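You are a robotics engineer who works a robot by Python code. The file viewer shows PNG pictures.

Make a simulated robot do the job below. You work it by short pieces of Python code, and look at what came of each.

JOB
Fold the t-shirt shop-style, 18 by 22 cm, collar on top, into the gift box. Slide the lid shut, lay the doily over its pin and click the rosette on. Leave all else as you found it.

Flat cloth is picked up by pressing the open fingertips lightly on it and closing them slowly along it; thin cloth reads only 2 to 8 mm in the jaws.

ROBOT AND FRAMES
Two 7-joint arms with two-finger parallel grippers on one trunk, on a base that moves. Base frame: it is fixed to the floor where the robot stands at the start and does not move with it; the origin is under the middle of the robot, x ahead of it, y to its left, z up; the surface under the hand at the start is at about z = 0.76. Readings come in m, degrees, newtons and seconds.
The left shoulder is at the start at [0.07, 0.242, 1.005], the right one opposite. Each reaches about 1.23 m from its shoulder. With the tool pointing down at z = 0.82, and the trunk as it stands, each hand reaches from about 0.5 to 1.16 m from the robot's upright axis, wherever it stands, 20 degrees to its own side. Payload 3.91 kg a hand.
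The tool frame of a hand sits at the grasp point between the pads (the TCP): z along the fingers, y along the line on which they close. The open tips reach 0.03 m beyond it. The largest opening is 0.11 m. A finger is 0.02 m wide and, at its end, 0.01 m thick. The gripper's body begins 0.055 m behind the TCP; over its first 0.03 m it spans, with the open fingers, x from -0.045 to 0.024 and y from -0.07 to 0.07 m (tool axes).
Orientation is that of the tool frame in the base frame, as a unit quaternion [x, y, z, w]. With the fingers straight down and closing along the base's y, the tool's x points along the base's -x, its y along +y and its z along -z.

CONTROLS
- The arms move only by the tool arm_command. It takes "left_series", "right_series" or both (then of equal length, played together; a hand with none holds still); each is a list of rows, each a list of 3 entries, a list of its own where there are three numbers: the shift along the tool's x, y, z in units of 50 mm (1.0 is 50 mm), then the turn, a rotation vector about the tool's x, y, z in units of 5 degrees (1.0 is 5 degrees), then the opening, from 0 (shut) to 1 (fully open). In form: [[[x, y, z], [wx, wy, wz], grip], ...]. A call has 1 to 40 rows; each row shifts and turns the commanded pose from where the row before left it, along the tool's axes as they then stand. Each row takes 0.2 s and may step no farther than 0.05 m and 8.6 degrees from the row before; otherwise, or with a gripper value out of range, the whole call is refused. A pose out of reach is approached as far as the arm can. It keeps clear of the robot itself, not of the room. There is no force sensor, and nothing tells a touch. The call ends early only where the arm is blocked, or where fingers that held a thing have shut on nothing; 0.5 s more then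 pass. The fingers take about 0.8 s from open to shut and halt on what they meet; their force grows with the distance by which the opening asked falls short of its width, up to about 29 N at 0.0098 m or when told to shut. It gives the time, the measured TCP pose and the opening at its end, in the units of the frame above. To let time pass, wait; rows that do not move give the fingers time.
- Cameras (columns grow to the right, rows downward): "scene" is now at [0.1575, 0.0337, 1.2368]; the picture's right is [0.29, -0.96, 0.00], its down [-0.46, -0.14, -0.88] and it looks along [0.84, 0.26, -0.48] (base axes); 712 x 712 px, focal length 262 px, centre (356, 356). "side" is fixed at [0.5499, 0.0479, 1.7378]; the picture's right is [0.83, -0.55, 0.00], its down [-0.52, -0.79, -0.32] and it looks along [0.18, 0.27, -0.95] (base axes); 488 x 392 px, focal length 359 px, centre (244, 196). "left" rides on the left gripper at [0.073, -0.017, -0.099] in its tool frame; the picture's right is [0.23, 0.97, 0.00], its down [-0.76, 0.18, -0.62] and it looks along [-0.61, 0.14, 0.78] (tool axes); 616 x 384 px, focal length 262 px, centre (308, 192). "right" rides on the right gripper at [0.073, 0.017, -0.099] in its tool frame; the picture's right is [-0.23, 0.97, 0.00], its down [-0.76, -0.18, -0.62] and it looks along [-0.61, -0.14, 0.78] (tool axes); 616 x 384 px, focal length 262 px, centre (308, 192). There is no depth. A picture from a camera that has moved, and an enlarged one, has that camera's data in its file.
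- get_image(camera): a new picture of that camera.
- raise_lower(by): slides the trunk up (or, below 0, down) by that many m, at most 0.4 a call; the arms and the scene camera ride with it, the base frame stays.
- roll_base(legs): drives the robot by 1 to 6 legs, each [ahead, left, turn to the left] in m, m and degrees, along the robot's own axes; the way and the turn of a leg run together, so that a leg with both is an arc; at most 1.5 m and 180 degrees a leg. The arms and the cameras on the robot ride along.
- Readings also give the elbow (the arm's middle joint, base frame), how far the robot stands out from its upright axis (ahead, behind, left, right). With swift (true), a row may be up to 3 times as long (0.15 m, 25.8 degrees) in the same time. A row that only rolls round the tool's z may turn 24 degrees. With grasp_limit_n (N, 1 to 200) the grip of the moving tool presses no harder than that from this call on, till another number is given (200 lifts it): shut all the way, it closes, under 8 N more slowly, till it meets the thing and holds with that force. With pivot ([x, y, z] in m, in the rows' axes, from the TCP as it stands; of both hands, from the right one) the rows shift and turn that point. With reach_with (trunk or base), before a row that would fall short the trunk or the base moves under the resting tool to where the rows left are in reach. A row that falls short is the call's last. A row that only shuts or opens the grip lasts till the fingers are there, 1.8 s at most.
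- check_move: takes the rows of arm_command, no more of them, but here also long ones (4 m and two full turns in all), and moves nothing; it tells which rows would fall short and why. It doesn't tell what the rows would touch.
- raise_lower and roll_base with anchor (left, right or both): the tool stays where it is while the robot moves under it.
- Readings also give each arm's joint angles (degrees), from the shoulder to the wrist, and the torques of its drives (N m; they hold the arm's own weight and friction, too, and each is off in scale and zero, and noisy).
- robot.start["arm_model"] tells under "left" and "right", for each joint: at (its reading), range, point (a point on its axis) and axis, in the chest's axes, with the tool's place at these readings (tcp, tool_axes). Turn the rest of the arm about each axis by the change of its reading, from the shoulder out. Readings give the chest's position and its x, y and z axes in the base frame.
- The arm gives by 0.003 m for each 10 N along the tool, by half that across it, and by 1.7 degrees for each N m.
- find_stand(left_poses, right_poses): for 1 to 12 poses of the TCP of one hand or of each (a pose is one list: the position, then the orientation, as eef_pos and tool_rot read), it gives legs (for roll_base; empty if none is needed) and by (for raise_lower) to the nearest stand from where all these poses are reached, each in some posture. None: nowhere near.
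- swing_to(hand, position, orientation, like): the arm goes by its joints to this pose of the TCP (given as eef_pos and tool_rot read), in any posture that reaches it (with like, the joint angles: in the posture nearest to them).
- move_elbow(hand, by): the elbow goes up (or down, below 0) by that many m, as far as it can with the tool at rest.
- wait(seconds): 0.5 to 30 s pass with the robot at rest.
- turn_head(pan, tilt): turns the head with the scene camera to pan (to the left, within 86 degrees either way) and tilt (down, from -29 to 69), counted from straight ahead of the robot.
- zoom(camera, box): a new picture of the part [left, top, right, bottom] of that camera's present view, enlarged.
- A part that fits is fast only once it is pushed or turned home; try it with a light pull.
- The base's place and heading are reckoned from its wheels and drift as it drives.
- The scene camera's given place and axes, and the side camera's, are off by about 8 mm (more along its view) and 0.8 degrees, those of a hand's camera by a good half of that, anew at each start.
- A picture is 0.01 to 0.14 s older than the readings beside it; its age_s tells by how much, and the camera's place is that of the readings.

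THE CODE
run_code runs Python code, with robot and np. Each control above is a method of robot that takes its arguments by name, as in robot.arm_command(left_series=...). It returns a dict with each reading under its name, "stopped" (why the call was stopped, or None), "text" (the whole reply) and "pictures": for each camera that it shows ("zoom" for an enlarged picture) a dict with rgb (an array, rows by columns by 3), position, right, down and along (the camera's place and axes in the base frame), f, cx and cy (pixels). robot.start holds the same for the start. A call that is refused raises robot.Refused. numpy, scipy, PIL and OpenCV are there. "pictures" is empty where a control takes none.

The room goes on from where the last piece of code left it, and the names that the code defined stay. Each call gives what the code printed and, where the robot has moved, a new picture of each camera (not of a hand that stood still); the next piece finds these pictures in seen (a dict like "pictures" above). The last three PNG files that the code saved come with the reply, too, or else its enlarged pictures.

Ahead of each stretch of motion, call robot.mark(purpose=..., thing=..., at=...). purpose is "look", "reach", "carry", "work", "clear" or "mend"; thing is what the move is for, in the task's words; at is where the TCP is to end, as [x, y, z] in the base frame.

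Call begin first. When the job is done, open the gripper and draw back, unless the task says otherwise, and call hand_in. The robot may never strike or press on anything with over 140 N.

Request:
begin()

```text
The code runs in /workdir/runs/start0.
time: 0.0
left_eef_pos: [0.5946, 0.4697, 0.9964]
left_tool_rot: [0.001, 1.0, 0.001, -0.001]
left_grip_width: 0.11
left_joint angles: [138.1, 76.5, -121.5, 119.2, 106.1, -98.5, 40.8]
left_joint torques: [15.61, -25.87, 16.03, -6.94, -0.03, 0.09, -0.08]
left_elbow: [0.189, 0.761, 1.109]
right_eef_pos: [0.8882, 0.0258, 0.9704]
right_tool_rot: [0.0, 1.0, -0.001, 0.0]
right_grip_width: 0.11
right_joint angles: [98.8, 18.4, -85.8, 76.0, 96.2, -98.4, 58.4]
right_joint torques: [61.09, -3.68, 18.72, 2.56, -0.06, 0.56, -0.03]
right_elbow: [0.588, -0.378, 1.089]
trunk travel left (down, up): [-0.45, 0.49]
robot x, y, heading: [-0.0, -0.0007, -0.3]
stands out: [0.95, 0.27, 0.86, 0.46]
chest position: [0.0092, 0.0036, 1.0045]
chest axes: [[1.0, -0.0002, -0.0092], [0.0001, 1.0, -0.0036], [0.0092, 0.0036, 1.0]]
head pan, tilt: [17.0, 28.0]
at 0 s; pictures: scene, right, left, side
```

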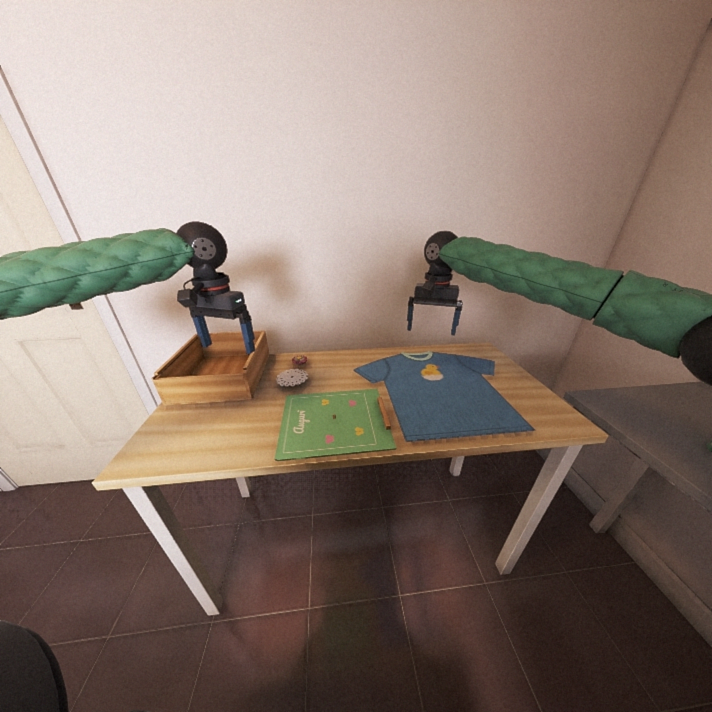

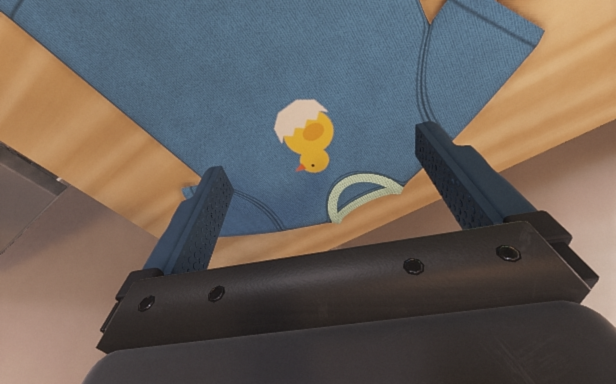

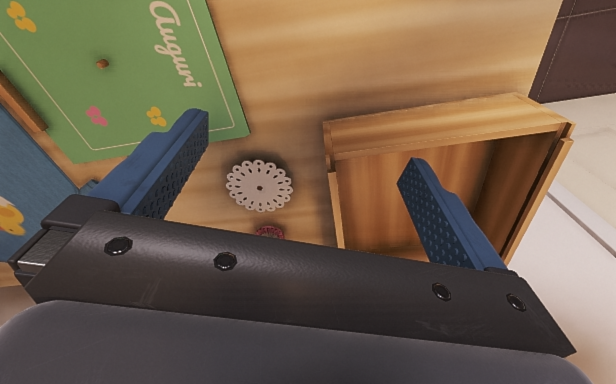

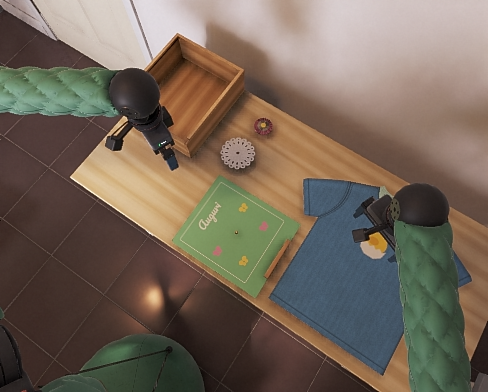

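```python
import numpy as np, json
from PIL import Image
print(robot.start.keys())
for k,v in robot.start.items():
    if k not in('pictures','text'): print(k, v)
for c,p in robot.start['pictures'].items():
    print(c,{k:(np.round(v,4).tolist() if k!='rgb' else v.shape) for k,v in p.items()})
z1=robot.zoom(camera='scene',box=[140,310,320,430])
z2=robot.zoom(camera='scene',box=[260,340,420,480])
z3=robot.zoom(camera='scene',box=[340,310,550,470])
for i,z in enumerate([z1,z2,z3]):
    p=z['pictures']['zoom']; print(p['rgb'].shape,p['f'],p['cx'],p['cy'])
    Image.fromarray(p['rgb']).save(f'z{i}.png')
```

```text
dict_keys(['stopped', 'text', 'time', 'left_eef_pos', 'left_tool_rot', 'left_grip_width', 'left_joint angles', 'left_joint torques', 'left_elbow', 'right_eef_pos', 'right_tool_rot', 'right_grip_width', 'right_joint angles', 'right_joint torques', 'right_elbow', 'trunk travel left (down, up)', 'robot x, y, heading', 'stands out', 'chest position', 'chest axes', 'head pan, tilt', 'pictures', 'arm_model'])
stopped None
time 0.0
left_eef_pos [0.5946, 0.4697, 0.9964]
left_tool_rot [0.001, 1.0, 0.001, -0.001]
left_grip_width 0.11
left_joint angles [138.1, 76.5, -121.5, 119.2, 106.1, -98.5, 40.8]
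left_joint torques [15.61, -25.87, 16.03, -6.94, -0.03, 0.09, -0.08]
left_elbow [0.189, 0.761, 1.109]
right_eef_pos [0.8882, 0.0258, 0.9704]
right_tool_rot [0.0, 1.0, -0.001, 0.0]
right_grip_width 0.11
right_joint angles [98.8, 18.4, -85.8, 76.0, 96.2, -98.4, 58.4]
right_joint torques [61.09, -3.68, 18.72, 2.56, -0.06, 0.56, -0.03]
right_elbow [0.588, -0.378, 1.089]
trunk travel left (down, up) [-0.45, 0.49]
robot x, y, heading [-0.0, -0.0007, -0.3]
stands out [0.95, 0.27, 0.86, 0.46]
chest position [0.0092, 0.0036, 1.0045]
chest axes [[1.0, -0.0002, -0.0092], [0.0001, 1.0, -0.0036], [0.0092, 0.0036, 1.0]]
head pan, tilt [17.0, 28.0]
arm_model {'left': {'at': [138.1, 76.52, -121.49, 119.24, 106.09, -98.47, 40.83], 'range': [[-66.0, 170.0], [-23.0, 147.0], [-147.0, 147.0], [2.0, 144.0], [-164.0, 164.0], [-115.0, 115.0], [-172.0, 172.0]], 'point': [[0.0608, 0.1523, 0.0019], [0.0608, 0.2389, 0.0022], [0.0858, 0.3966, 0.0311], [0.179, 0.757, 0.1089], [0.32, 0.6812, 0.1443], [0.5729, 0.4609, 0.1965], [0.5738, 0.4614, 0.1415]], 'axis': [[0.0, -1.0, -0.0036], [-0.7504, -0.0024, 0.661], [-0.1541, -0.9718, -0.1784], [0.3041, 0.1252, -0.9444], [-0.745, 0.6491, -0.1539], [-0.6547, -0.7557, -0.0176], [-0.0166, -0.0089, 0.9998]], 'slides': [False, False, False, False, False, False, False], 'tcp': [0.5761, 0.4626, 0.0066], 'tool_axes': [[-0.9999, 0.0014, -0.0166], [0.0013, 1.0, 0.0089], [0.0166, 0.0089, -0.9998]]}, 'right': {'at': [98.84, 18.43, -85.75, 76.03, 96.16, -98.42, 58.37], 'range': [[-66.0, 170.0], [-23.0, 147.0], [-147.0, 147.0], [2.0, 144.0], [-164.0, 164.0], [-115.0, 115.0], [-172.0, 172.0]], 'point': [[0.0608, -0.1595, 0.0007], [0.0608, -0.2461, 0.0004], [0.2126, -0.2975, 0.0253], [0.5781, -0.3823, 0.0881], [0.6916, -0.2678, 0.1182], [0.8668, 0.0178, 0.1728], [0.8678, 0.0181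, 0.1178]], 'axis': [[0.0, -1.0, -0.0036], [0.1628, 0.0035, -0.9867], [0.9361, -0.3167, 0.1533], [-0.1854, -0.0738, 0.9799], [0.5162, 0.8412, 0.161], [0.8512, -0.5247, 0.012], [0.0179, 0.0062, -0.9998]], 'slides': [False, False, False, False, False, False, False], 'tcp': [0.8702, 0.0189, -0.0172], 'tool_axes': [[-0.9998, 0.0003, -0.0179], [0.0002, 1.0, 0.0062], [0.0179, 0.0062, -0.9998]]}}
scene {'position': [0.1575, 0.0337, 1.2368], 'right': [0.2917, -0.9565, 0.0007], 'down': [-0.4576, -0.1402, -0.878], 'along': [0.8399, 0.2558, -0.4786], 'f': 262.4, 'cx': 356.0, 'cy': 356.0, 'age_s': 0.049, 'rgb': (712, 712, 3)}
right {'position': [0.8153, 0.0425, 1.0693], 'right': [0.2279, 0.9737, 0.0007], 'down': [0.7618, -0.1787, 0.6227], 'along': [0.6064, -0.1414, -0.7825], 'f': 261.7, 'cx': 308.0, 'cy': 192.0, 'age_s': 0.026, 'rgb': (384, 616, 3)}
left {'position': [0.5206, 0.4518, 1.0957], 'right': [-0.2255, 0.9742, 0.0039], 'down': [0.7631, 0.1742, 0.6224], 'along': [0.6057, 0.1432, -0.7828], 'f': 261.7, 'cx': 308.0, 'cy': 192.0, 'age_s': 0.032, 'rgb': (384, 616, 3)}
side {'position': [0.5499, 0.0479, 1.7378], 'right': [0.834, -0.5518, 0.0], 'down': [-0.5232, -0.7907, -0.318], 'along': [0.1755, 0.2652, -0.9481], 'f': 358.9, 'cx': 244.0, 'cy': 196.0, 'age_s': 0.024, 'rgb': (392, 488, 3)}
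(712, 712, 3) 1038.0 854.4 300.6
(712, 712, 3) 1167.7 427.2 115.7
(712, 712, 3) 889.7 54.2 240.7
at 0 s; pictures: z0.png, z1.png, z2.png
```

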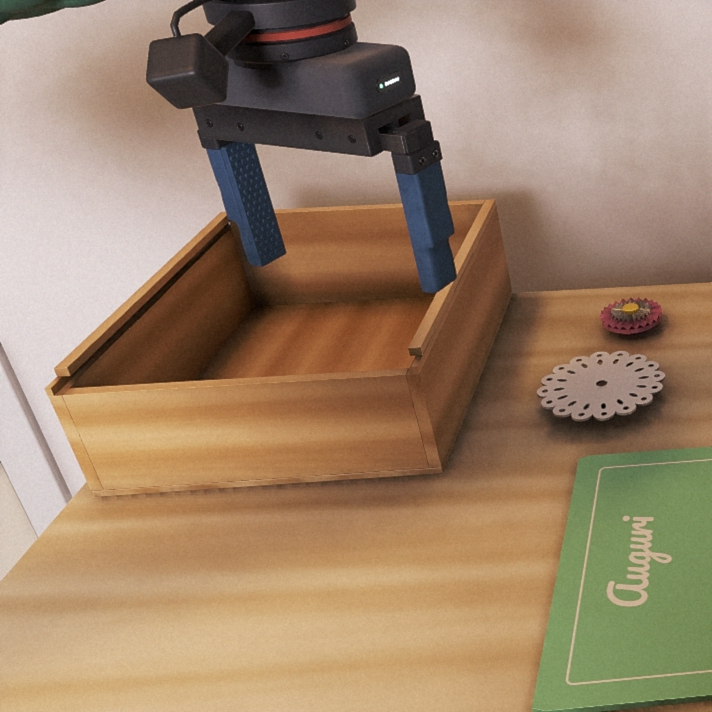

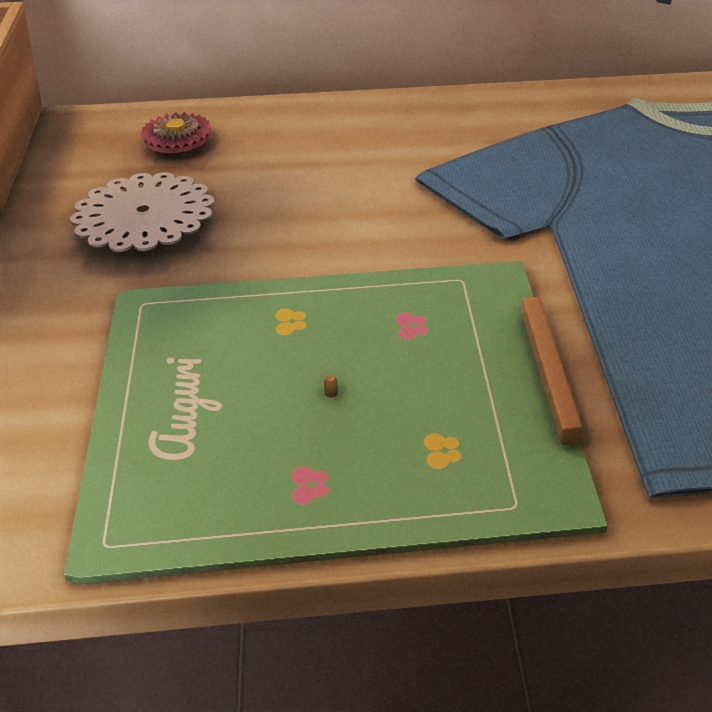

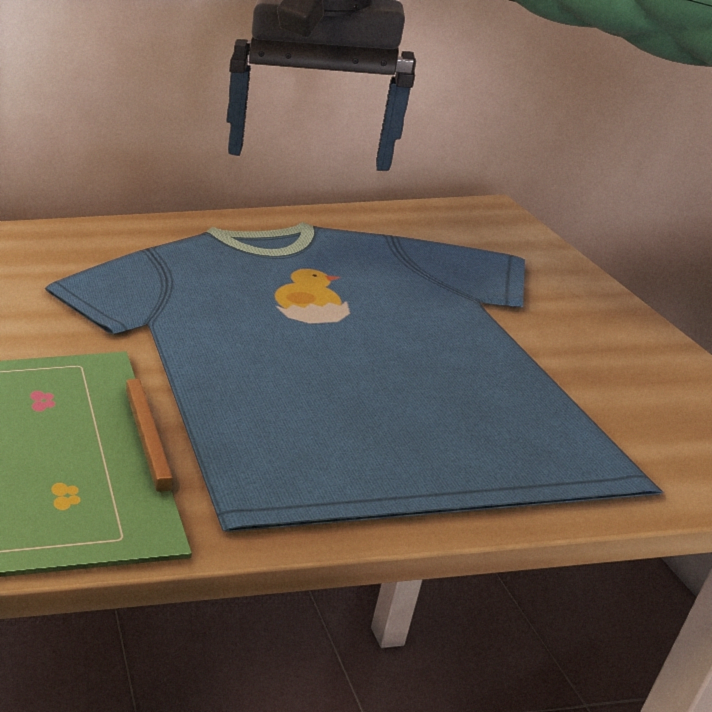

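```python
S0={'box':z1['pictures']['zoom'],'lid':z2['pictures']['zoom'],'shirt':z3['pictures']['zoom']}
def zm(cam,box,name=None):
    p=robot.zoom(camera=cam,box=box)['pictures']['zoom']
    if name: Image.fromarray(p['rgb']).save(name+'.png')
    return p
D0={'box':zm('side',[130,20,290,180],'a'),'lid':zm('side',[160,160,310,310],'b'),'shirt':zm('side',[260,160,488,388],'c')}
for p in D0.values(): print(p['rgb'].shape,p['f'],p['cx'],p['cy'])
```

```text
(392, 488, 3) 879.3 327.3 431.2
(392, 488, 3) 937.9 267.5 94.1
(392, 488, 3) 617.0 68.5 61.9
at 0 s; pictures: a.png, b.png, c.png
```

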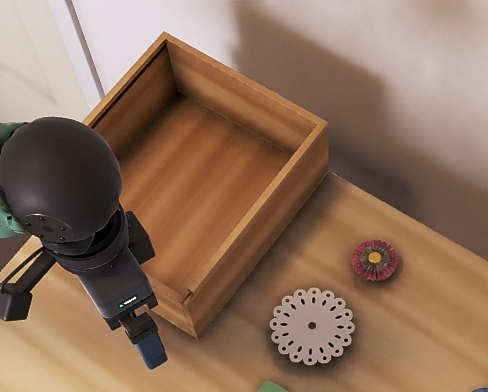

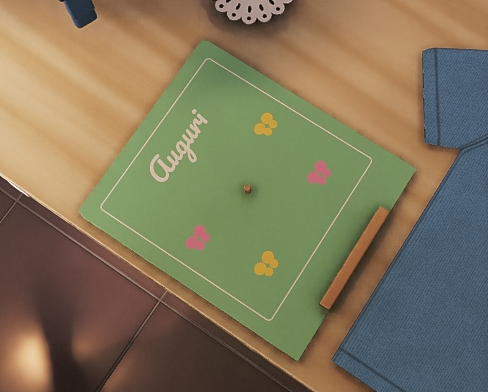

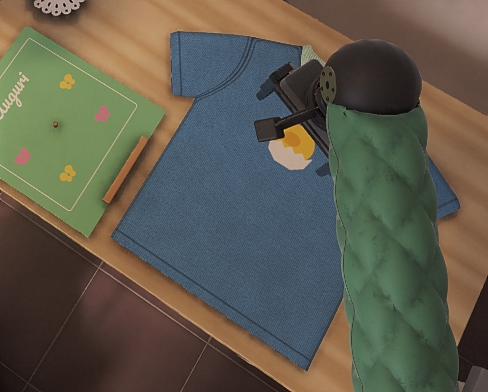

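```python
import cv2
def ray(p,u,v):
    d=np.array(p['along'])+np.array(p['right'])*(u-p['cx'])/p['f']+np.array(p['down'])*(v-p['cy'])/p['f']
    return np.array(p['position']),d/np.linalg.norm(d)
def onz(p,u,v,z):
    o,d=ray(p,u,v); return o+d*(z-o[2])/d[2]
def proj(p,X):
    r=np.array(X)-np.array(p['position']); w=r@np.array(p['along'])
    return np.stack([p['cx']+p['f']*(r@np.array(p['right']))/w,p['cy']+p['f']*(r@np.array(p['down']))/w],-1)
def tri(*obs):
    A=np.zeros((3,3));b=np.zeros(3);rs=[]
    for p,u,v in obs:
        o,d=ray(p,u,v);M=np.eye(3)-np.outer(d,d);A+=M;b+=M@o;rs.append((o,M))
    X=np.linalg.solve(A,b)
    return X,max(np.linalg.norm(M@(X-o)) for o,M in rs)
def topdown(p,z,x0,x1,y0,y1,res=0.001,grid=0.05,name=None):
    xs=np.arange(x1,x0,-res);ys=np.arange(y1,y0,-res)
    X,Y=np.meshgrid(xs,ys,indexing='ij')
    P=np.stack([X,Y,np.full_like(X,z)],-1)
    uv=proj(p,P).astype(np.float32)
    im=cv2.remap(p['rgb'],uv[...,0]-0.5,uv[...,1]-0.5,cv2.INTER_CUBIC).copy()
    if grid:
        ov=im.copy()
        for x in np.arange(np.ceil(x0/grid)*grid,x1,grid):
            r=int(round((x1-x)/res));cv2.line(ov,(0,r),(im.shape[1],r),(255,255,255),1)
        for y in np.arange(np.ceil(y0/grid)*grid,y1,grid):
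            c=int(round((y1-y)/res));cv2.line(ov,(c,0),(c,im.shape[0]),(255,255,255),1)
        im=cv2.addWeighted(im,0.7,ov,0.3,0)
        for x in np.arange(np.ceil(x0/grid)*grid,x1,grid):
            r=int(round((x1-x)/res));cv2.putText(im,f'{x:.2f}',(0,r),0,0.35,(255,255,0),1)
        for y in np.arange(np.ceil(y0/grid)*grid,y1,grid):
            c=int(round((y1-y)/res));cv2.putText(im,f'{y:.2f}',(c,10),0,0.35,(255,255,0),1)
    if name: Image.fromarray(im).save(name+'.png')
    return im
np.set_printoptions(precision=4,suppress=True)
P0=robot.start['pictures']
for n,o in {
 'lid near-left':((S0['lid'],66,576),(D0['lid'],80,214)),
 'lid near-right':((S0['lid'],607,527),(D0['lid'],299,360)),
 'lid far-right':((S0['lid'],522,262),(D0['lid'],416,171)),
 'lid far-left':((S0['lid'],118,292),(D0['lid'],203,41)),
 'pin top':((S0['lid'],331,378),(D0['lid'],247,187)),
 'handle near top':((S0['lid'],570,428),(D0['lid'],325,306)),
 'handle far top':((S0['lid'],531,298),(D0['lid'],384,209)),
 'doily':((S0['lid'],143,209),(D0['box'],312,325.5),(P0['left'],259.5,188)),
 'rosette':((S0['lid'],175,124),(D0['box'],375,258)),
 'hem L':((S0['shirt'],223,529),(D0['shirt'],112,237)),
 'hem R':((S0['shirt'],662,492),(D0['shirt'],307,371)),
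 'sleeve L top':((S0['shirt'],46,289),(D0['shirt'],171,32)),
 'sleeve L bot':((S0['shirt'],114,333),(D0['shirt'],174,96)),
 'armpit L':((S0['shirt'],151,324),(D0['shirt'],195,98)),
 'box far right top':((S0['box'],494,199),(D0['box'],327,122)),
 'box far left top':((S0['box'],222,212),(D0['box'],165,32)),
 'box near right bottom':((S0['box'],442,472),(D0['box'],197,338)),
 }.items():
    X,e=tri(*o);print(n,X,round(e,4))
topdown(P0['scene'],0.76,0.45,1.15,-0.4,0.9,res=0.0013,name='a');
topdown(P0['side'],0.76,0.45,1.15,-0.4,0.9,res=0.0013,name='b');
topdown(S0['shirt'],0.76,0.5,1.1,-0.3,0.35,res=0.001,name='c');
```

```text
lid near-left [0.4914 0.3227 0.7535] 0.0017
lid near-right [0.6022 0.0696 0.7527] 0.0004
lid far-right [0.8165 0.1634 0.7558] 0.0016
lid far-left [0.7057 0.4176 0.7537] 0.0016
pin top [0.6546 0.2452 0.7656] 0.0002
handle near top [0.6529 0.0992 0.7676] 0.0011
handle far top [0.7608 0.1463 0.7693] 0.0005
doily [0.7847 0.4393 0.7688] 0.0043
rosette [0.9038 0.4772 0.7689] 0.0014
hem L [0.6313 0.0509 0.7529] 0.0012
hem R [ 0.7589 -0.2562  0.7569] 0.0008
sleeve L top [0.9096 0.272  0.7496] 0.0004
sleeve L bot [0.8437 0.1802 0.7555] 0.003
armpit L [0.8716 0.1544 0.7537] 0.0012
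box far right top [0.9315 0.6269 0.8485] 0.0011
box far left top [0.837  0.8559 0.8451] 0.0014
box near right bottom [0.6662 0.5144 0.7474] 0.0001
at 0 s; pictures: a.png, b.png, c.png
```

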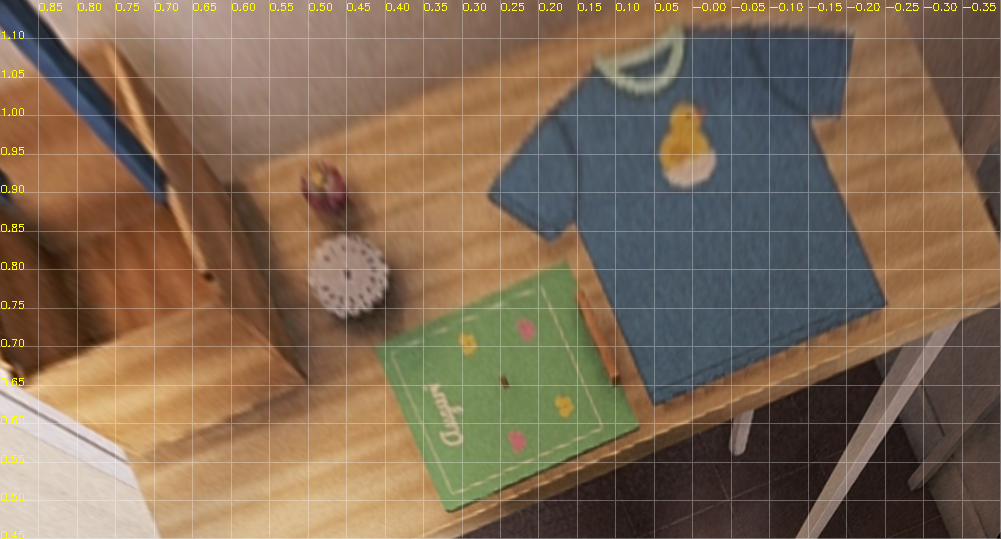

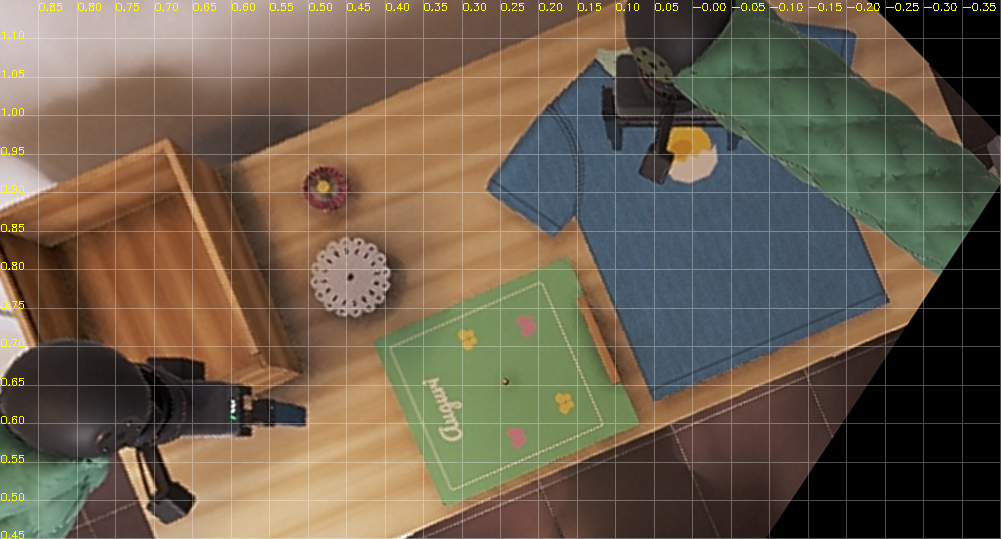

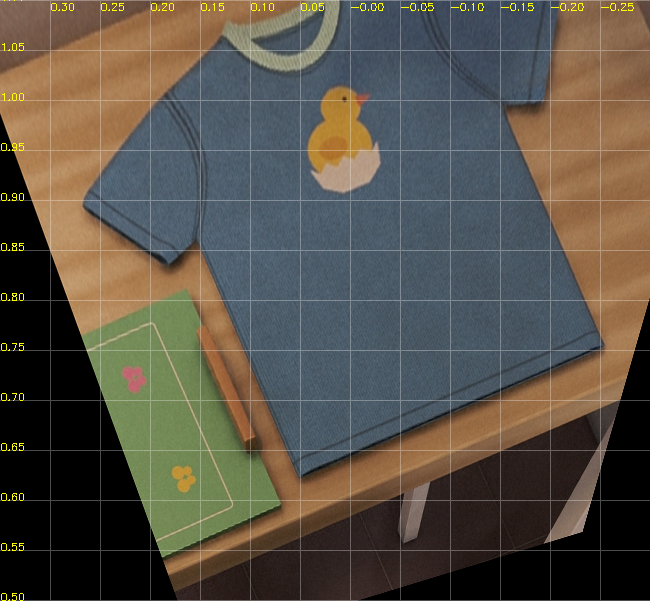

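```python
zm('scene',[395,415,455,455],'a');zm('scene',[350,345,410,395],'b');zm('right',[300,120,480,240],'c');
```

```text
at 0 s; pictures: a.png, b.png, c.png
```

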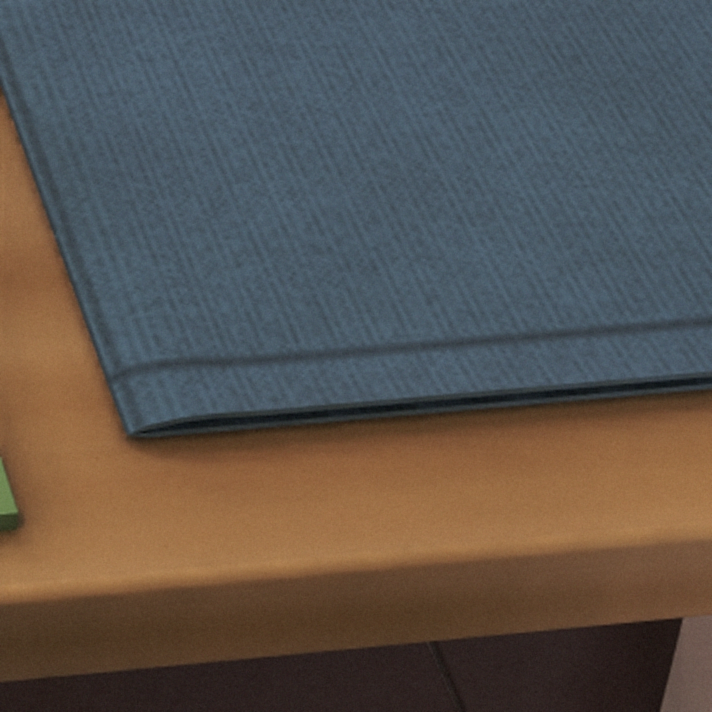

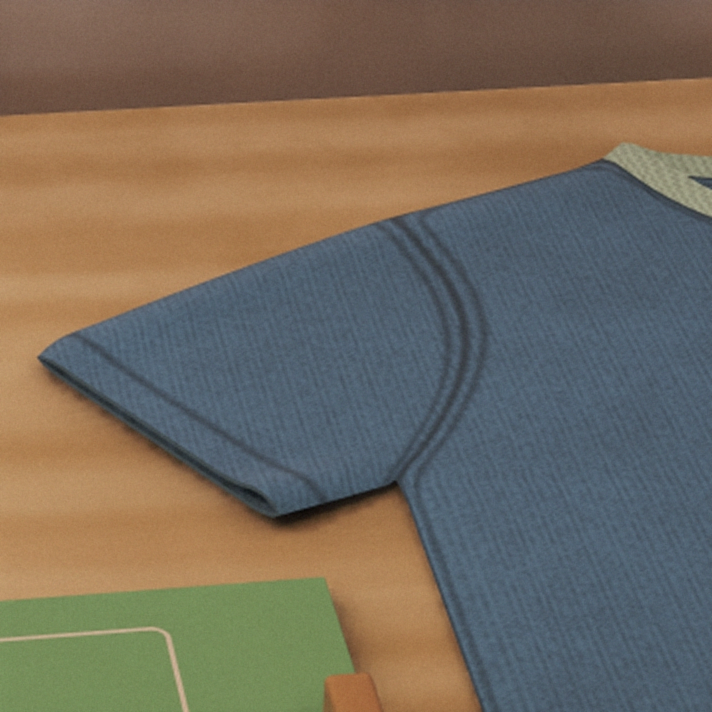

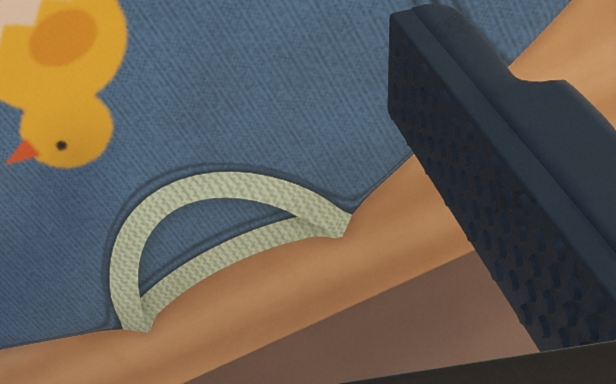

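```python
zm('scene',[268,348,318,398],'a');zm('scene',[225,345,275,405],'b');zm('scene',[145,340,205,400],'c');
```

```text
at 0 s; pictures: a.png, b.png, c.png
```

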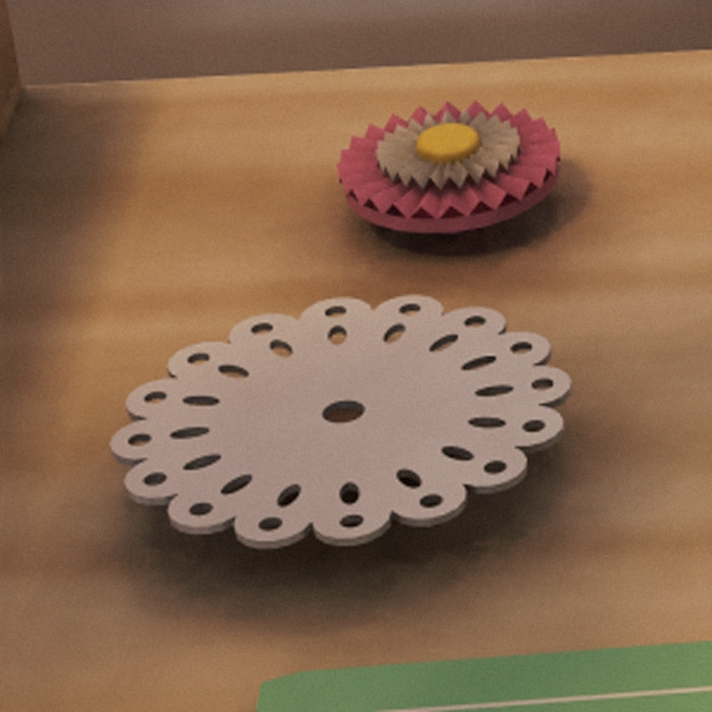

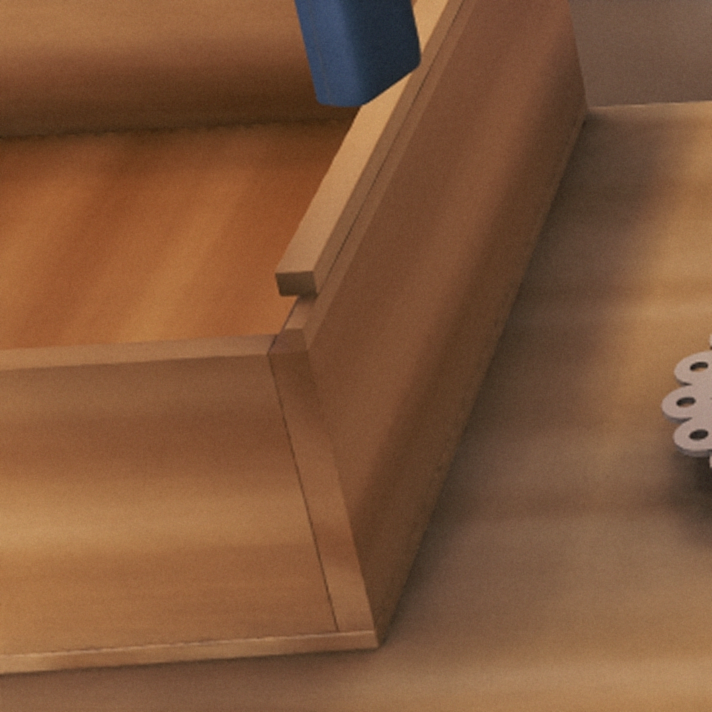

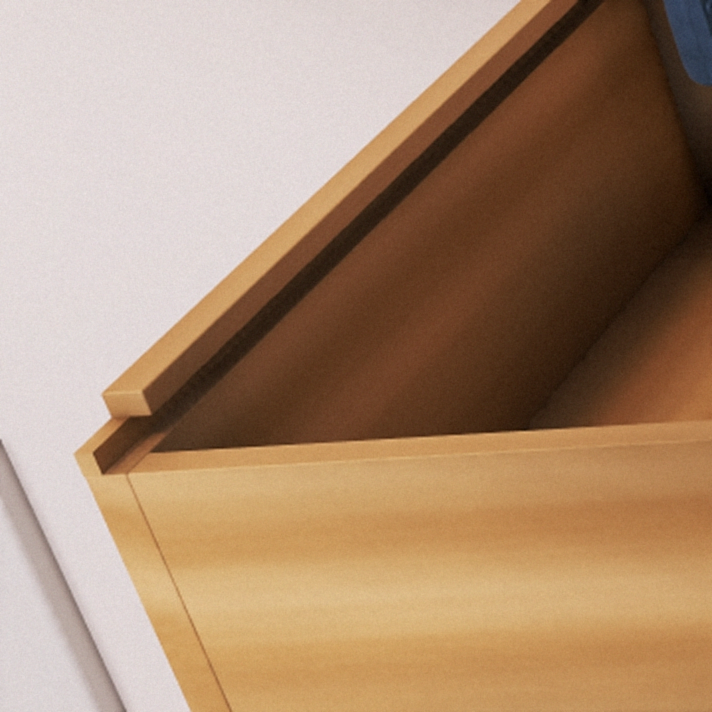

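```python
A=np.radians(22.6)
RT=np.array([[np.cos(A),-np.sin(A),0],[np.sin(A),np.cos(A),0],[0,0,1]])
def W(u,v,z): return RT@np.array([u,v,z])
def T(X): return RT.T@np.array(X)
def tdn(p,z,u0,u1,v0,v1,res=0.001,grid=0.05,name=None):
    q=dict(p)
    for k in('position','right','down','along'): q[k]=T(p[k])
    return topdown(q,z,u0,u1,v0,v1,res,grid,name)
tdn(S0['shirt'],0.754,0.55,1.12,-0.68,-0.05,res=0.0007,name='a');
tdn(D0['shirt'],0.754,0.55,1.12,-0.68,-0.05,res=0.0007,name='b');
tdn(P0['right'],0.754,0.55,1.12,-0.68,-0.05,res=0.0007,name='c');
```

```text
at 0 s; pictures: a.png, b.png, c.png
```

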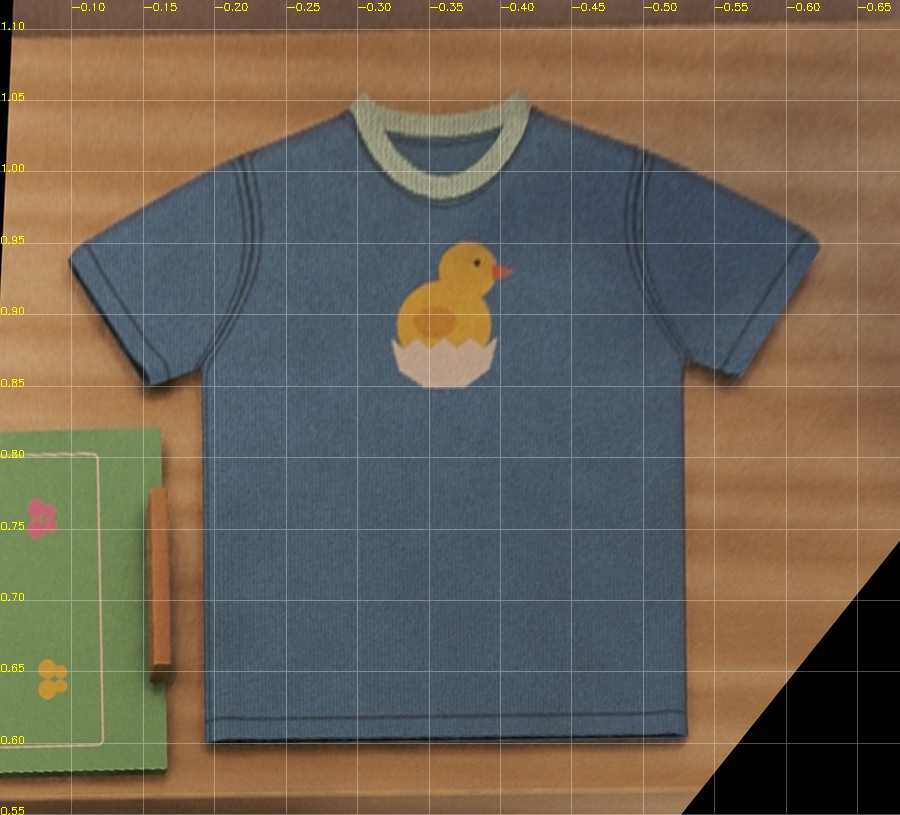

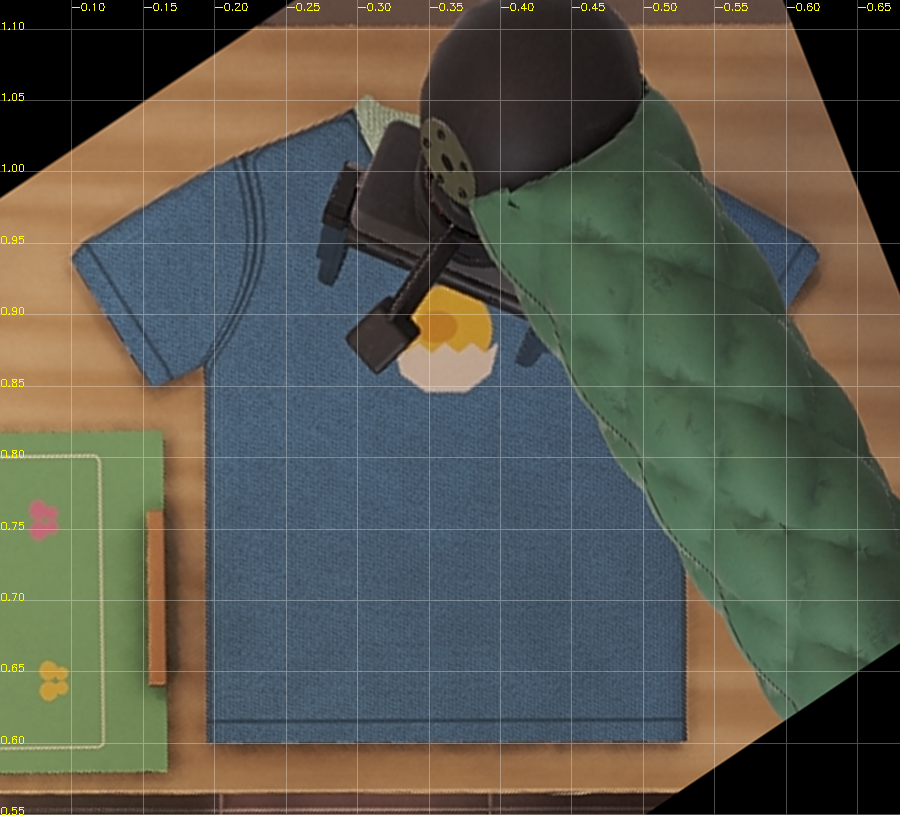

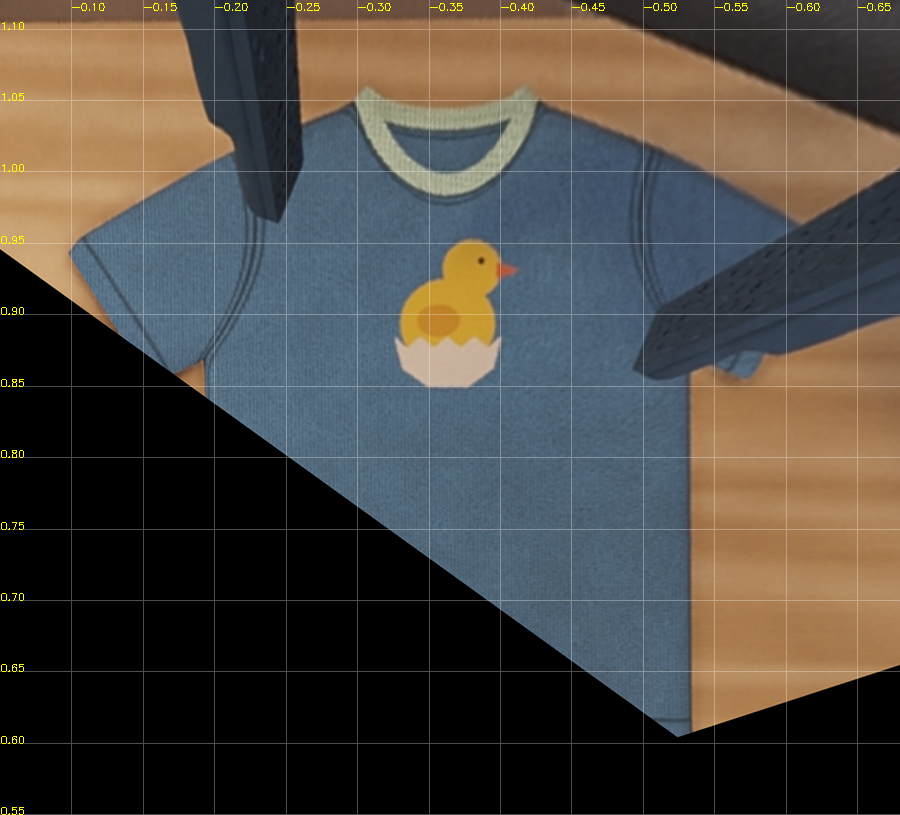

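```python
from scipy.spatial.transform import Rotation as Rot, Slerp
def mosaic(cam,box,k=4):
    # sharp picture of the box, k times enlarged, put together from tiles
    base=robot.get_image(camera=cam)['pictures'][cam]
    H,Wd=base['rgb'].shape[:2]
    tw,th=Wd/k,H/k
    x0,y0,x1,y1=box
    out=np.zeros((int((y1-y0)*k),int((x1-x0)*k),3),np.uint8)
    q=dict(base);q['f']=base['f']*k;q['cx']=(base['cx']-x0)*k;q['cy']=(base['cy']-y0)*k
    nx=int(np.ceil((x1-x0)/(tw-2)));ny=int(np.ceil((y1-y0)/(th-2)))
    for j in range(ny):
        for i in range(nx):
            a=min(x0+i*(tw-2),Wd-tw);b=min(y0+j*(th-2),H-th)
            p=robot.zoom(camera=cam,box=[a,b,a+tw,b+th])['pictures']['zoom']
            s=q['f']/p['f']
            M=np.array([[s,0,q['cx']-s*p['cx']+0.5*s-0.5],[0,s,q['cy']-s*p['cy']+0.5*s-0.5]])
            w=cv2.warpAffine(p['rgb'],M,(out.shape[1],out.shape[0]),flags=cv2.INTER_LINEAR,borderMode=cv2.BORDER_REPLICATE)
            m=cv2.warpAffine(np.ones(p['rgb'].shape[:2],np.uint8),M,(out.shape[1],out.shape[0]),flags=cv2.INTER_NEAREST)>0
            out[m]=w[m]
    q['rgb']=out
    return q
M0={'scene':mosaic('scene',[140,320,560,480],5),'side':mosaic('side',[60,20,488,392],4),'left':mosaic('left',[0,0,616,260],4),'right':mosaic('right',[0,0,616,260],4)}
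def crop(p,box,name=None,s=1):
    x0,y0,x1,y1=[int(b) for b in box]
    q=dict(p);im=p['rgb'][y0:y1,x0:x1]
    if s!=1: im=cv2.resize(im,None,fx=s,fy=s,interpolation=cv2.INTER_CUBIC)
    q['rgb']=im;q['f']=p['f']*s;q['cx']=(p['cx']-x0)*s;q['cy']=(p['cy']-y0)*s
    if name: Image.fromarray(im).save(name+'.png')
    return q
def tipcorners(r,h):
    R=Rot.from_quat(r[h+'_tool_rot']).as_matrix();p=np.array(r[h+'_eef_pos']);w=r[h+'_grip_width']/2
    return np.array([p+R@np.array([x,s*y,0.03]) for s in(1,-1) for x,y in((0.01,w),(-0.01,w),(0.01,w+0.01))])
for h,n in(('left','a'),('right','b')):
    im=M0[h]['rgb'].copy()
    for uv in proj(M0[h],tipcorners(robot.start,h)):
        cv2.circle(im,(int(uv[0]),int(uv[1])),3,(255,0,0),-1);print(h,uv)
    Image.fromarray(im[350:900,650:1900]).save(n+'.png')
Image.fromarray(M0['scene']['rgb']).save('c.png')
```

```text
left [1622.9125  637.0764]
left [1564.4049  744.9669]
left [1686.3878  650.5132]
left [835.7935 470.4551]
left [836.1192 603.6751]
left [755.0298 453.3586]
right [1635.0946  460.6547]
right [1634.2893  595.5976]
right [1716.4049  443.1667]
right [841.3634 631.3682]
right [900.3536 740.5903]
right [777.2531 645.1569]
at 0 s; pictures: a.png, b.png
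```

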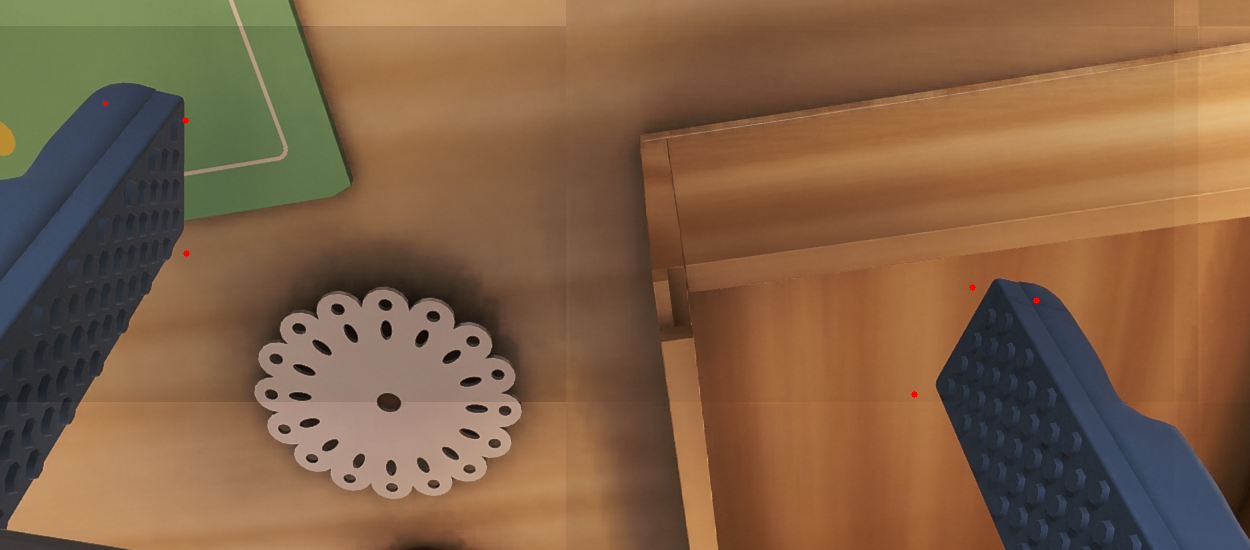

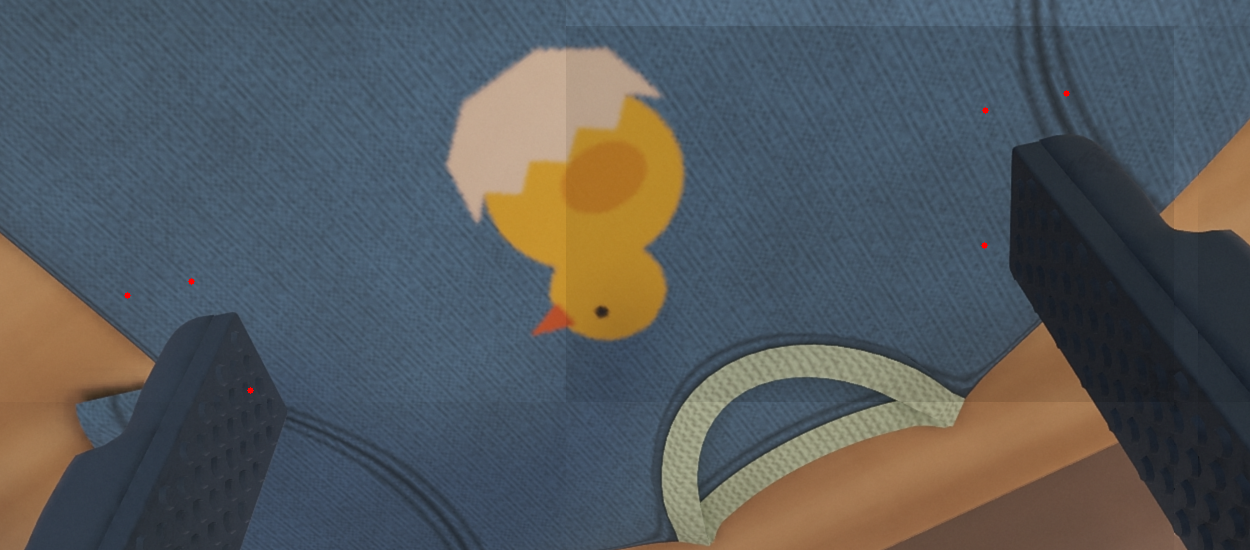

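```python
for uv in[(20,488),(90,480)]: print('wall',T(onz(P0['scene'],*uv,0)))
last=dict(robot.start)
CMD={}
def pose_of(r,h): return np.array(r[h+'_eef_pos'],float),Rot.from_quat(r[h+'_tool_rot'])
def sync(h=None):
    for k in([h] if h else['left','right']): CMD[k]=pose_of(last,k)
sync();GR={'left':1.0,'right':1.0}
RDOWN=Rot.from_quat([0,1,0,0])
def ORI(yaw=0,tu=0,tv=0):
    # tool down, yawed from the table's u axis, then turned about the table's u and v axes (degrees)
    return Rot.from_matrix(RT)*Rot.from_euler('y',tv,degrees=True)*Rot.from_euler('x',tu,degrees=True)*Rot.from_euler('z',yaw,degrees=True)*RDOWN
def tcp_from_tip(tip,R): return np.array(tip)-R.apply([0,0,0.03])
def tip_of(r,h):
    p,R=pose_of(r,h);return p+R.apply([0,0,0.03])
def rows_from(h,poses,start=None):
    p,R=start or CMD[h];rows=[]
    for q,Q,g in poses:
        rows.append([(R.inv().apply(q-p)/0.05).tolist(),(np.degrees((R.inv()*Q).as_rotvec())/5).tolist(),float(np.clip(g,0,1))]);p,R=q,Q
    return rows
def path(h,wps,n,ease=True,smooth=True):
    # wps: (tcp, rotation, opening 0..1[, share of the way]); a flowing path through them in n rows
    from scipy.interpolate import PchipInterpolator,interp1d
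    ps=[CMD[h][0]]+[np.array(w[0],float) for w in wps];Rs=[CMD[h][1]]+[w[1] for w in wps];gs=[GR[h]]+[w[2] for w in wps]
    if all(len(w)>3 for w in wps): s=np.array([0]+[w[3] for w in wps],float)
    else:
        d=[max(np.linalg.norm(ps[i+1]-ps[i]),np.degrees((Rs[i].inv()*Rs[i+1]).magnitude())*0.004,1e-4) for i in range(len(wps))]
        s=np.concatenate([[0],np.cumsum(d)])
    s=s/s[-1]
    t=np.arange(1,n+1)/n
    if ease: t=0.4*t+0.6*(1-np.cos(np.pi*t))/2
    t=np.clip(t,0,1)
    f=PchipInterpolator(s,np.array(ps)) if smooth and len(ps)>2 else interp1d(s,np.array(ps),axis=0)
    sl=Slerp(s,Rot.concatenate(Rs))
    return [(f(x),sl(x),np.interp(x,s,gs)) for x in t]
def show(r):
    for h in('left','right'):
        print(h,'tip(u,v,z)',T(tip_of(r,h)),'w',r[h+'_grip_width'],'err mm',np.round(T(np.array(r[h+'_eef_pos'])-CMD[h][0])*1000,1),'deg',round(np.degrees((CMD[h][1].inv()*pose_of(r,h)[1]).magnitude()),2),'tq',r[h+'_joint torques'])
    print('t',r['time'],'stopped',r['stopped'])
def play(left=None,right=None,quiet=False,**kw):
    global last
    a={}
    if left is not None:a['left_series']=rows_from('left',left)
    if right is not None:a['right_series']=rows_from('right',right)
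    r=robot.arm_command(**a,**kw);last=r
    for h,ps in(('left',left),('right',right)):
        if ps is not None: CMD[h]=(np.array(ps[-1][0]),ps[-1][1]);GR[h]=ps[-1][2]
    if r['stopped']: print('STOPPED',r['text'])
    if not quiet: show(r)
    return r
def check(left=None,right=None):
    a={}
    if left is not None:a['left_series']=rows_from('left',left)
    if right is not None:a['right_series']=rows_from('right',right)
    for k,v in a.items(): print(k,'max step',max(np.linalg.norm(x[0]) for x in v),max(np.linalg.norm(x[1])*5 for x in v))
    r=robot.check_move(**a);print(r['text']);return r
def PL(u,v,z,R): return list(tcp_from_tip(W(u,v,z),R))+list(R.as_quat())
Lp=[PL(1.008,-0.268,0.75,ORI()),PL(1.008,-0.46,0.93,ORI()),PL(1.008,-0.44,0.765,ORI(0,30)),PL(1.008,-0.24,0.765,ORI(0,-30))]
Rp=[PL(0.622,-0.268,0.75,ORI()),PL(0.622,-0.46,0.93,ORI()),PL(0.622,-0.44,0.765,ORI(0,30)),PL(0.622,-0.24,0.765,ORI(0,-30))]
print(T(ORI(0,-30).apply([0,0,1])))
print(robot.find_stand(left_poses=[[float(x) for x in p] for p in Lp],right_poses=[[float(x) for x in p] for p in Rp])['text'])
```

```text
wall [1.1787 1.5965 0.    ]
wall [1.1932 1.2764 0.    ]
[-0.    -0.5   -0.866]
legs: [[0.3, -0.15, 0.0]]
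by: 0.0
at 0 s; pictures: scene, side
```

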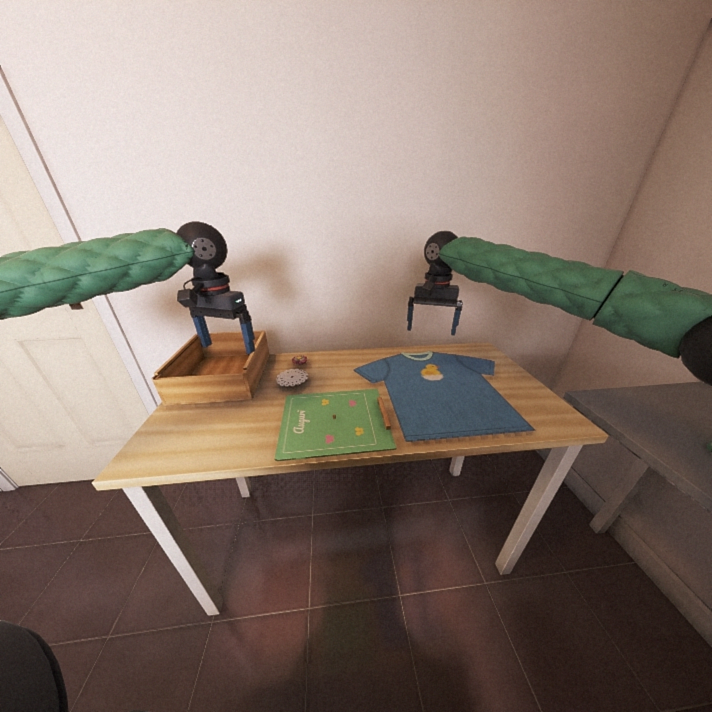

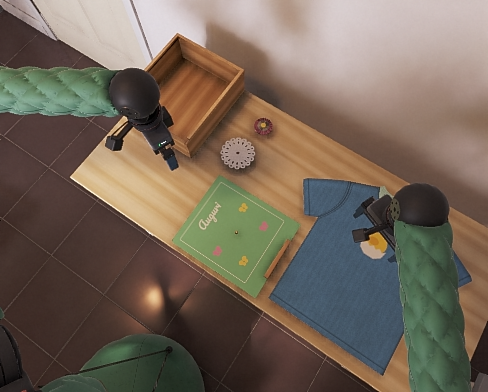

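```python
from scipy.optimize import least_squares
AM=robot.start['arm_model']
def fk(h,q):
    m=AM[h];R=np.eye(3);t=np.zeros(3);pts=[]
    for i in range(7):
        a=np.array(m['axis'][i]);a=a/np.linalg.norm(a);p=np.array(m['point'][i])
        pts.append(R@p+t)
        Ri=Rot.from_rotvec(a*np.radians(q[i]-m['at'][i])).as_matrix()
        t=R@(p-Ri@p)+t;R=R@Ri
    return R@np.array(m['tcp'])+t,R@np.array(m['tool_axes']).T,np.array(pts)
def ik(h,p,R,base,q0=None,dz=0):
    # base: (u,v,heading from u)
    Rb=RT@Rot.from_euler('z',base[2],degrees=True).as_matrix();pb=W(base[0],base[1],1.0045+dz)+Rb@np.array([0.009,0.0036,0])
    pc=Rb.T@(np.array(p)-pb);Rc=Rb.T@R.as_matrix()
    q0=np.array(q0 if q0 is not None else AM[h]['at'],float);rg=np.array(AM[h]['range'])
    def f(q):
        a,b,_=fk(h,q)
        return np.concatenate([(a-pc)*1000,np.degrees(Rot.from_matrix(b.T@Rc).as_rotvec())*3,(q-q0)*0.01])
    s=least_squares(f,np.clip(q0,rg[:,0]+4,rg[:,1]-4),bounds=(rg[:,0]+3,rg[:,1]-3))
    pts=np.array([T(Rb@x+pb) for x in fk(h,s.x)[2]])
    return s.x,np.linalg.norm(s.fun[:6]),pts
for base in[(0.13,-0.055,-22.6),(0.15,-0.15,-22.6),(0.12,-0.2,-22.6),(0.15,-0.1,-30)]:
    print(base)
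    for h,Ps in(('left',Lp),('right',Rp)):
        for P in Ps:
            q,e,pts=ik(h,P[:3],Rot.from_quat(P[3:]),base);print('  ',h,np.round(q),round(e,1),'elbow',np.round(pts[3],2))
```

```text
(0.13, -0.055, -22.6)
   left [ 104.   29. -118.   83.  106.  -72.   71.] 0.0 elbow [0.82 0.17 1.12]
   left [ 109.    8. -112.   57.  117.  -85.   66.] 0.0 elbow [ 0.78 -0.02  1.17]
   left [  97.   -5. -122.   41.  107. -102.   62.] 0.0 elbow [ 0.75 -0.13  1.06]
   left [ 102.   44. -114.   93.  113.  -47.   62.] 0.0 elbow [0.8  0.31 1.08]
   right [ 87.  33. -92. 128.  86. -89.  72.] 0.0 elbow [ 0.44 -0.73  0.98]
   right [ 98.  52. -82. 123. 102. -99.  50.] 0.0 elbow [ 0.28 -0.81  1.06]
   right [ 78.  59. -83. 121. 108. -73.  35.] 0.0 elbow [ 0.21 -0.83  0.95]
   right [  96.   16. -102.  124.   87. -108.   85.] 0.0 elbow [ 0.54 -0.61  1.06]
(0.15, -0.15, -22.6)
   left [ 107.   39. -120.   93.  104.  -71.   71.] 0.0 elbow [0.82 0.17 1.12]
   left [ 113.   19. -114.   74.  116.  -82.   71.] 0.0 elbow [ 0.81 -0.    1.2 ]
   left [ 103.    8. -122.   64.  107.  -98.   71.] 0.0 elbow [ 0.81 -0.12  1.11]
   left [ 105.   53. -117.  100.  113.  -48.   59.] 0.0 elbow [0.78 0.3  1.09]
   right [ 87.  23. -92. 129.  86. -89.  83.] 0.0 elbow [ 0.53 -0.76  0.98]
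   right [ 99.  44. -82. 128. 104. -98.  63.] 0.0 elbow [ 0.36 -0.88  1.07]
   right [ 78.  54. -83. 128. 103. -70.  48.] 0.0 elbow [ 0.28 -0.91  0.94]
   right [  97.    5. -102.  122.   93. -107.   93.] 0.0 elbow [ 0.61 -0.62  1.07]
(0.12, -0.2, -22.6)
   left [ 108.   42. -121.   92.  104.  -71.   66.] 0.0 elbow [0.78 0.15 1.12]
   left [ 113.   24. -114.   74.  115.  -83.   67.] 0.0 elbow [ 0.78 -0.01  1.2 ]
   left [ 103.   12. -123.   66.  105.  -97.   69.] 0.0 elbow [ 0.79 -0.13  1.12]
   left [ 105.   56. -117.   97.  116.  -50.   52.] 0.0 elbow [0.74 0.27 1.08]
   right [ 87.  16. -92. 123.  86. -89.  84.] 0.0 elbow [ 0.54 -0.76  0.98]
   right [ 99.  37. -82. 125. 104. -97.  66.] 0.0 elbow [ 0.39 -0.9   1.08]
   right [ 77.  47. -82. 126. 100. -70.  53.] 0.0 elbow [ 0.31 -0.94  0.92]
   right [  97.   -1. -101.  115.   93. -107.   92.] 0.0 elbow [ 0.6  -0.62  1.07]
(0.15, -0.1, -30)
   left [ 109.   44. -122.   95.  103.  -71.   75.] 0.0 elbow [0.85 0.18 1.12]
   left [ 114.   24. -115.   74.  115.  -82.   73.] 0.0 elbow [0.83 0.01 1.2 ]
   left [ 103.   13. -123.   64.  108.  -99.   73.] 0.0 elbow [ 0.83 -0.11  1.11]
   left [ 108.   59. -120.  103.  110.  -46.   64.] 0.0 elbow [0.81 0.31 1.09]
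   right [ 87.  21. -92. 126.  86. -89.  75.] 0.0 elbow [ 0.46 -0.74  0.98]
   right [ 98.  40. -82. 123. 103. -98.  54.] 0.0 elbow [ 0.3  -0.84  1.07]
   right [ 77.  48. -81. 122. 105. -74.  40.] 0.0 elbow [ 0.23 -0.86  0.92]
   right [  97.    4. -102.  121.   89. -107.   87.] 0.0 elbow [ 0.56 -0.61  1.07]
at 0 s; pictures: none, as the robot has not moved
```

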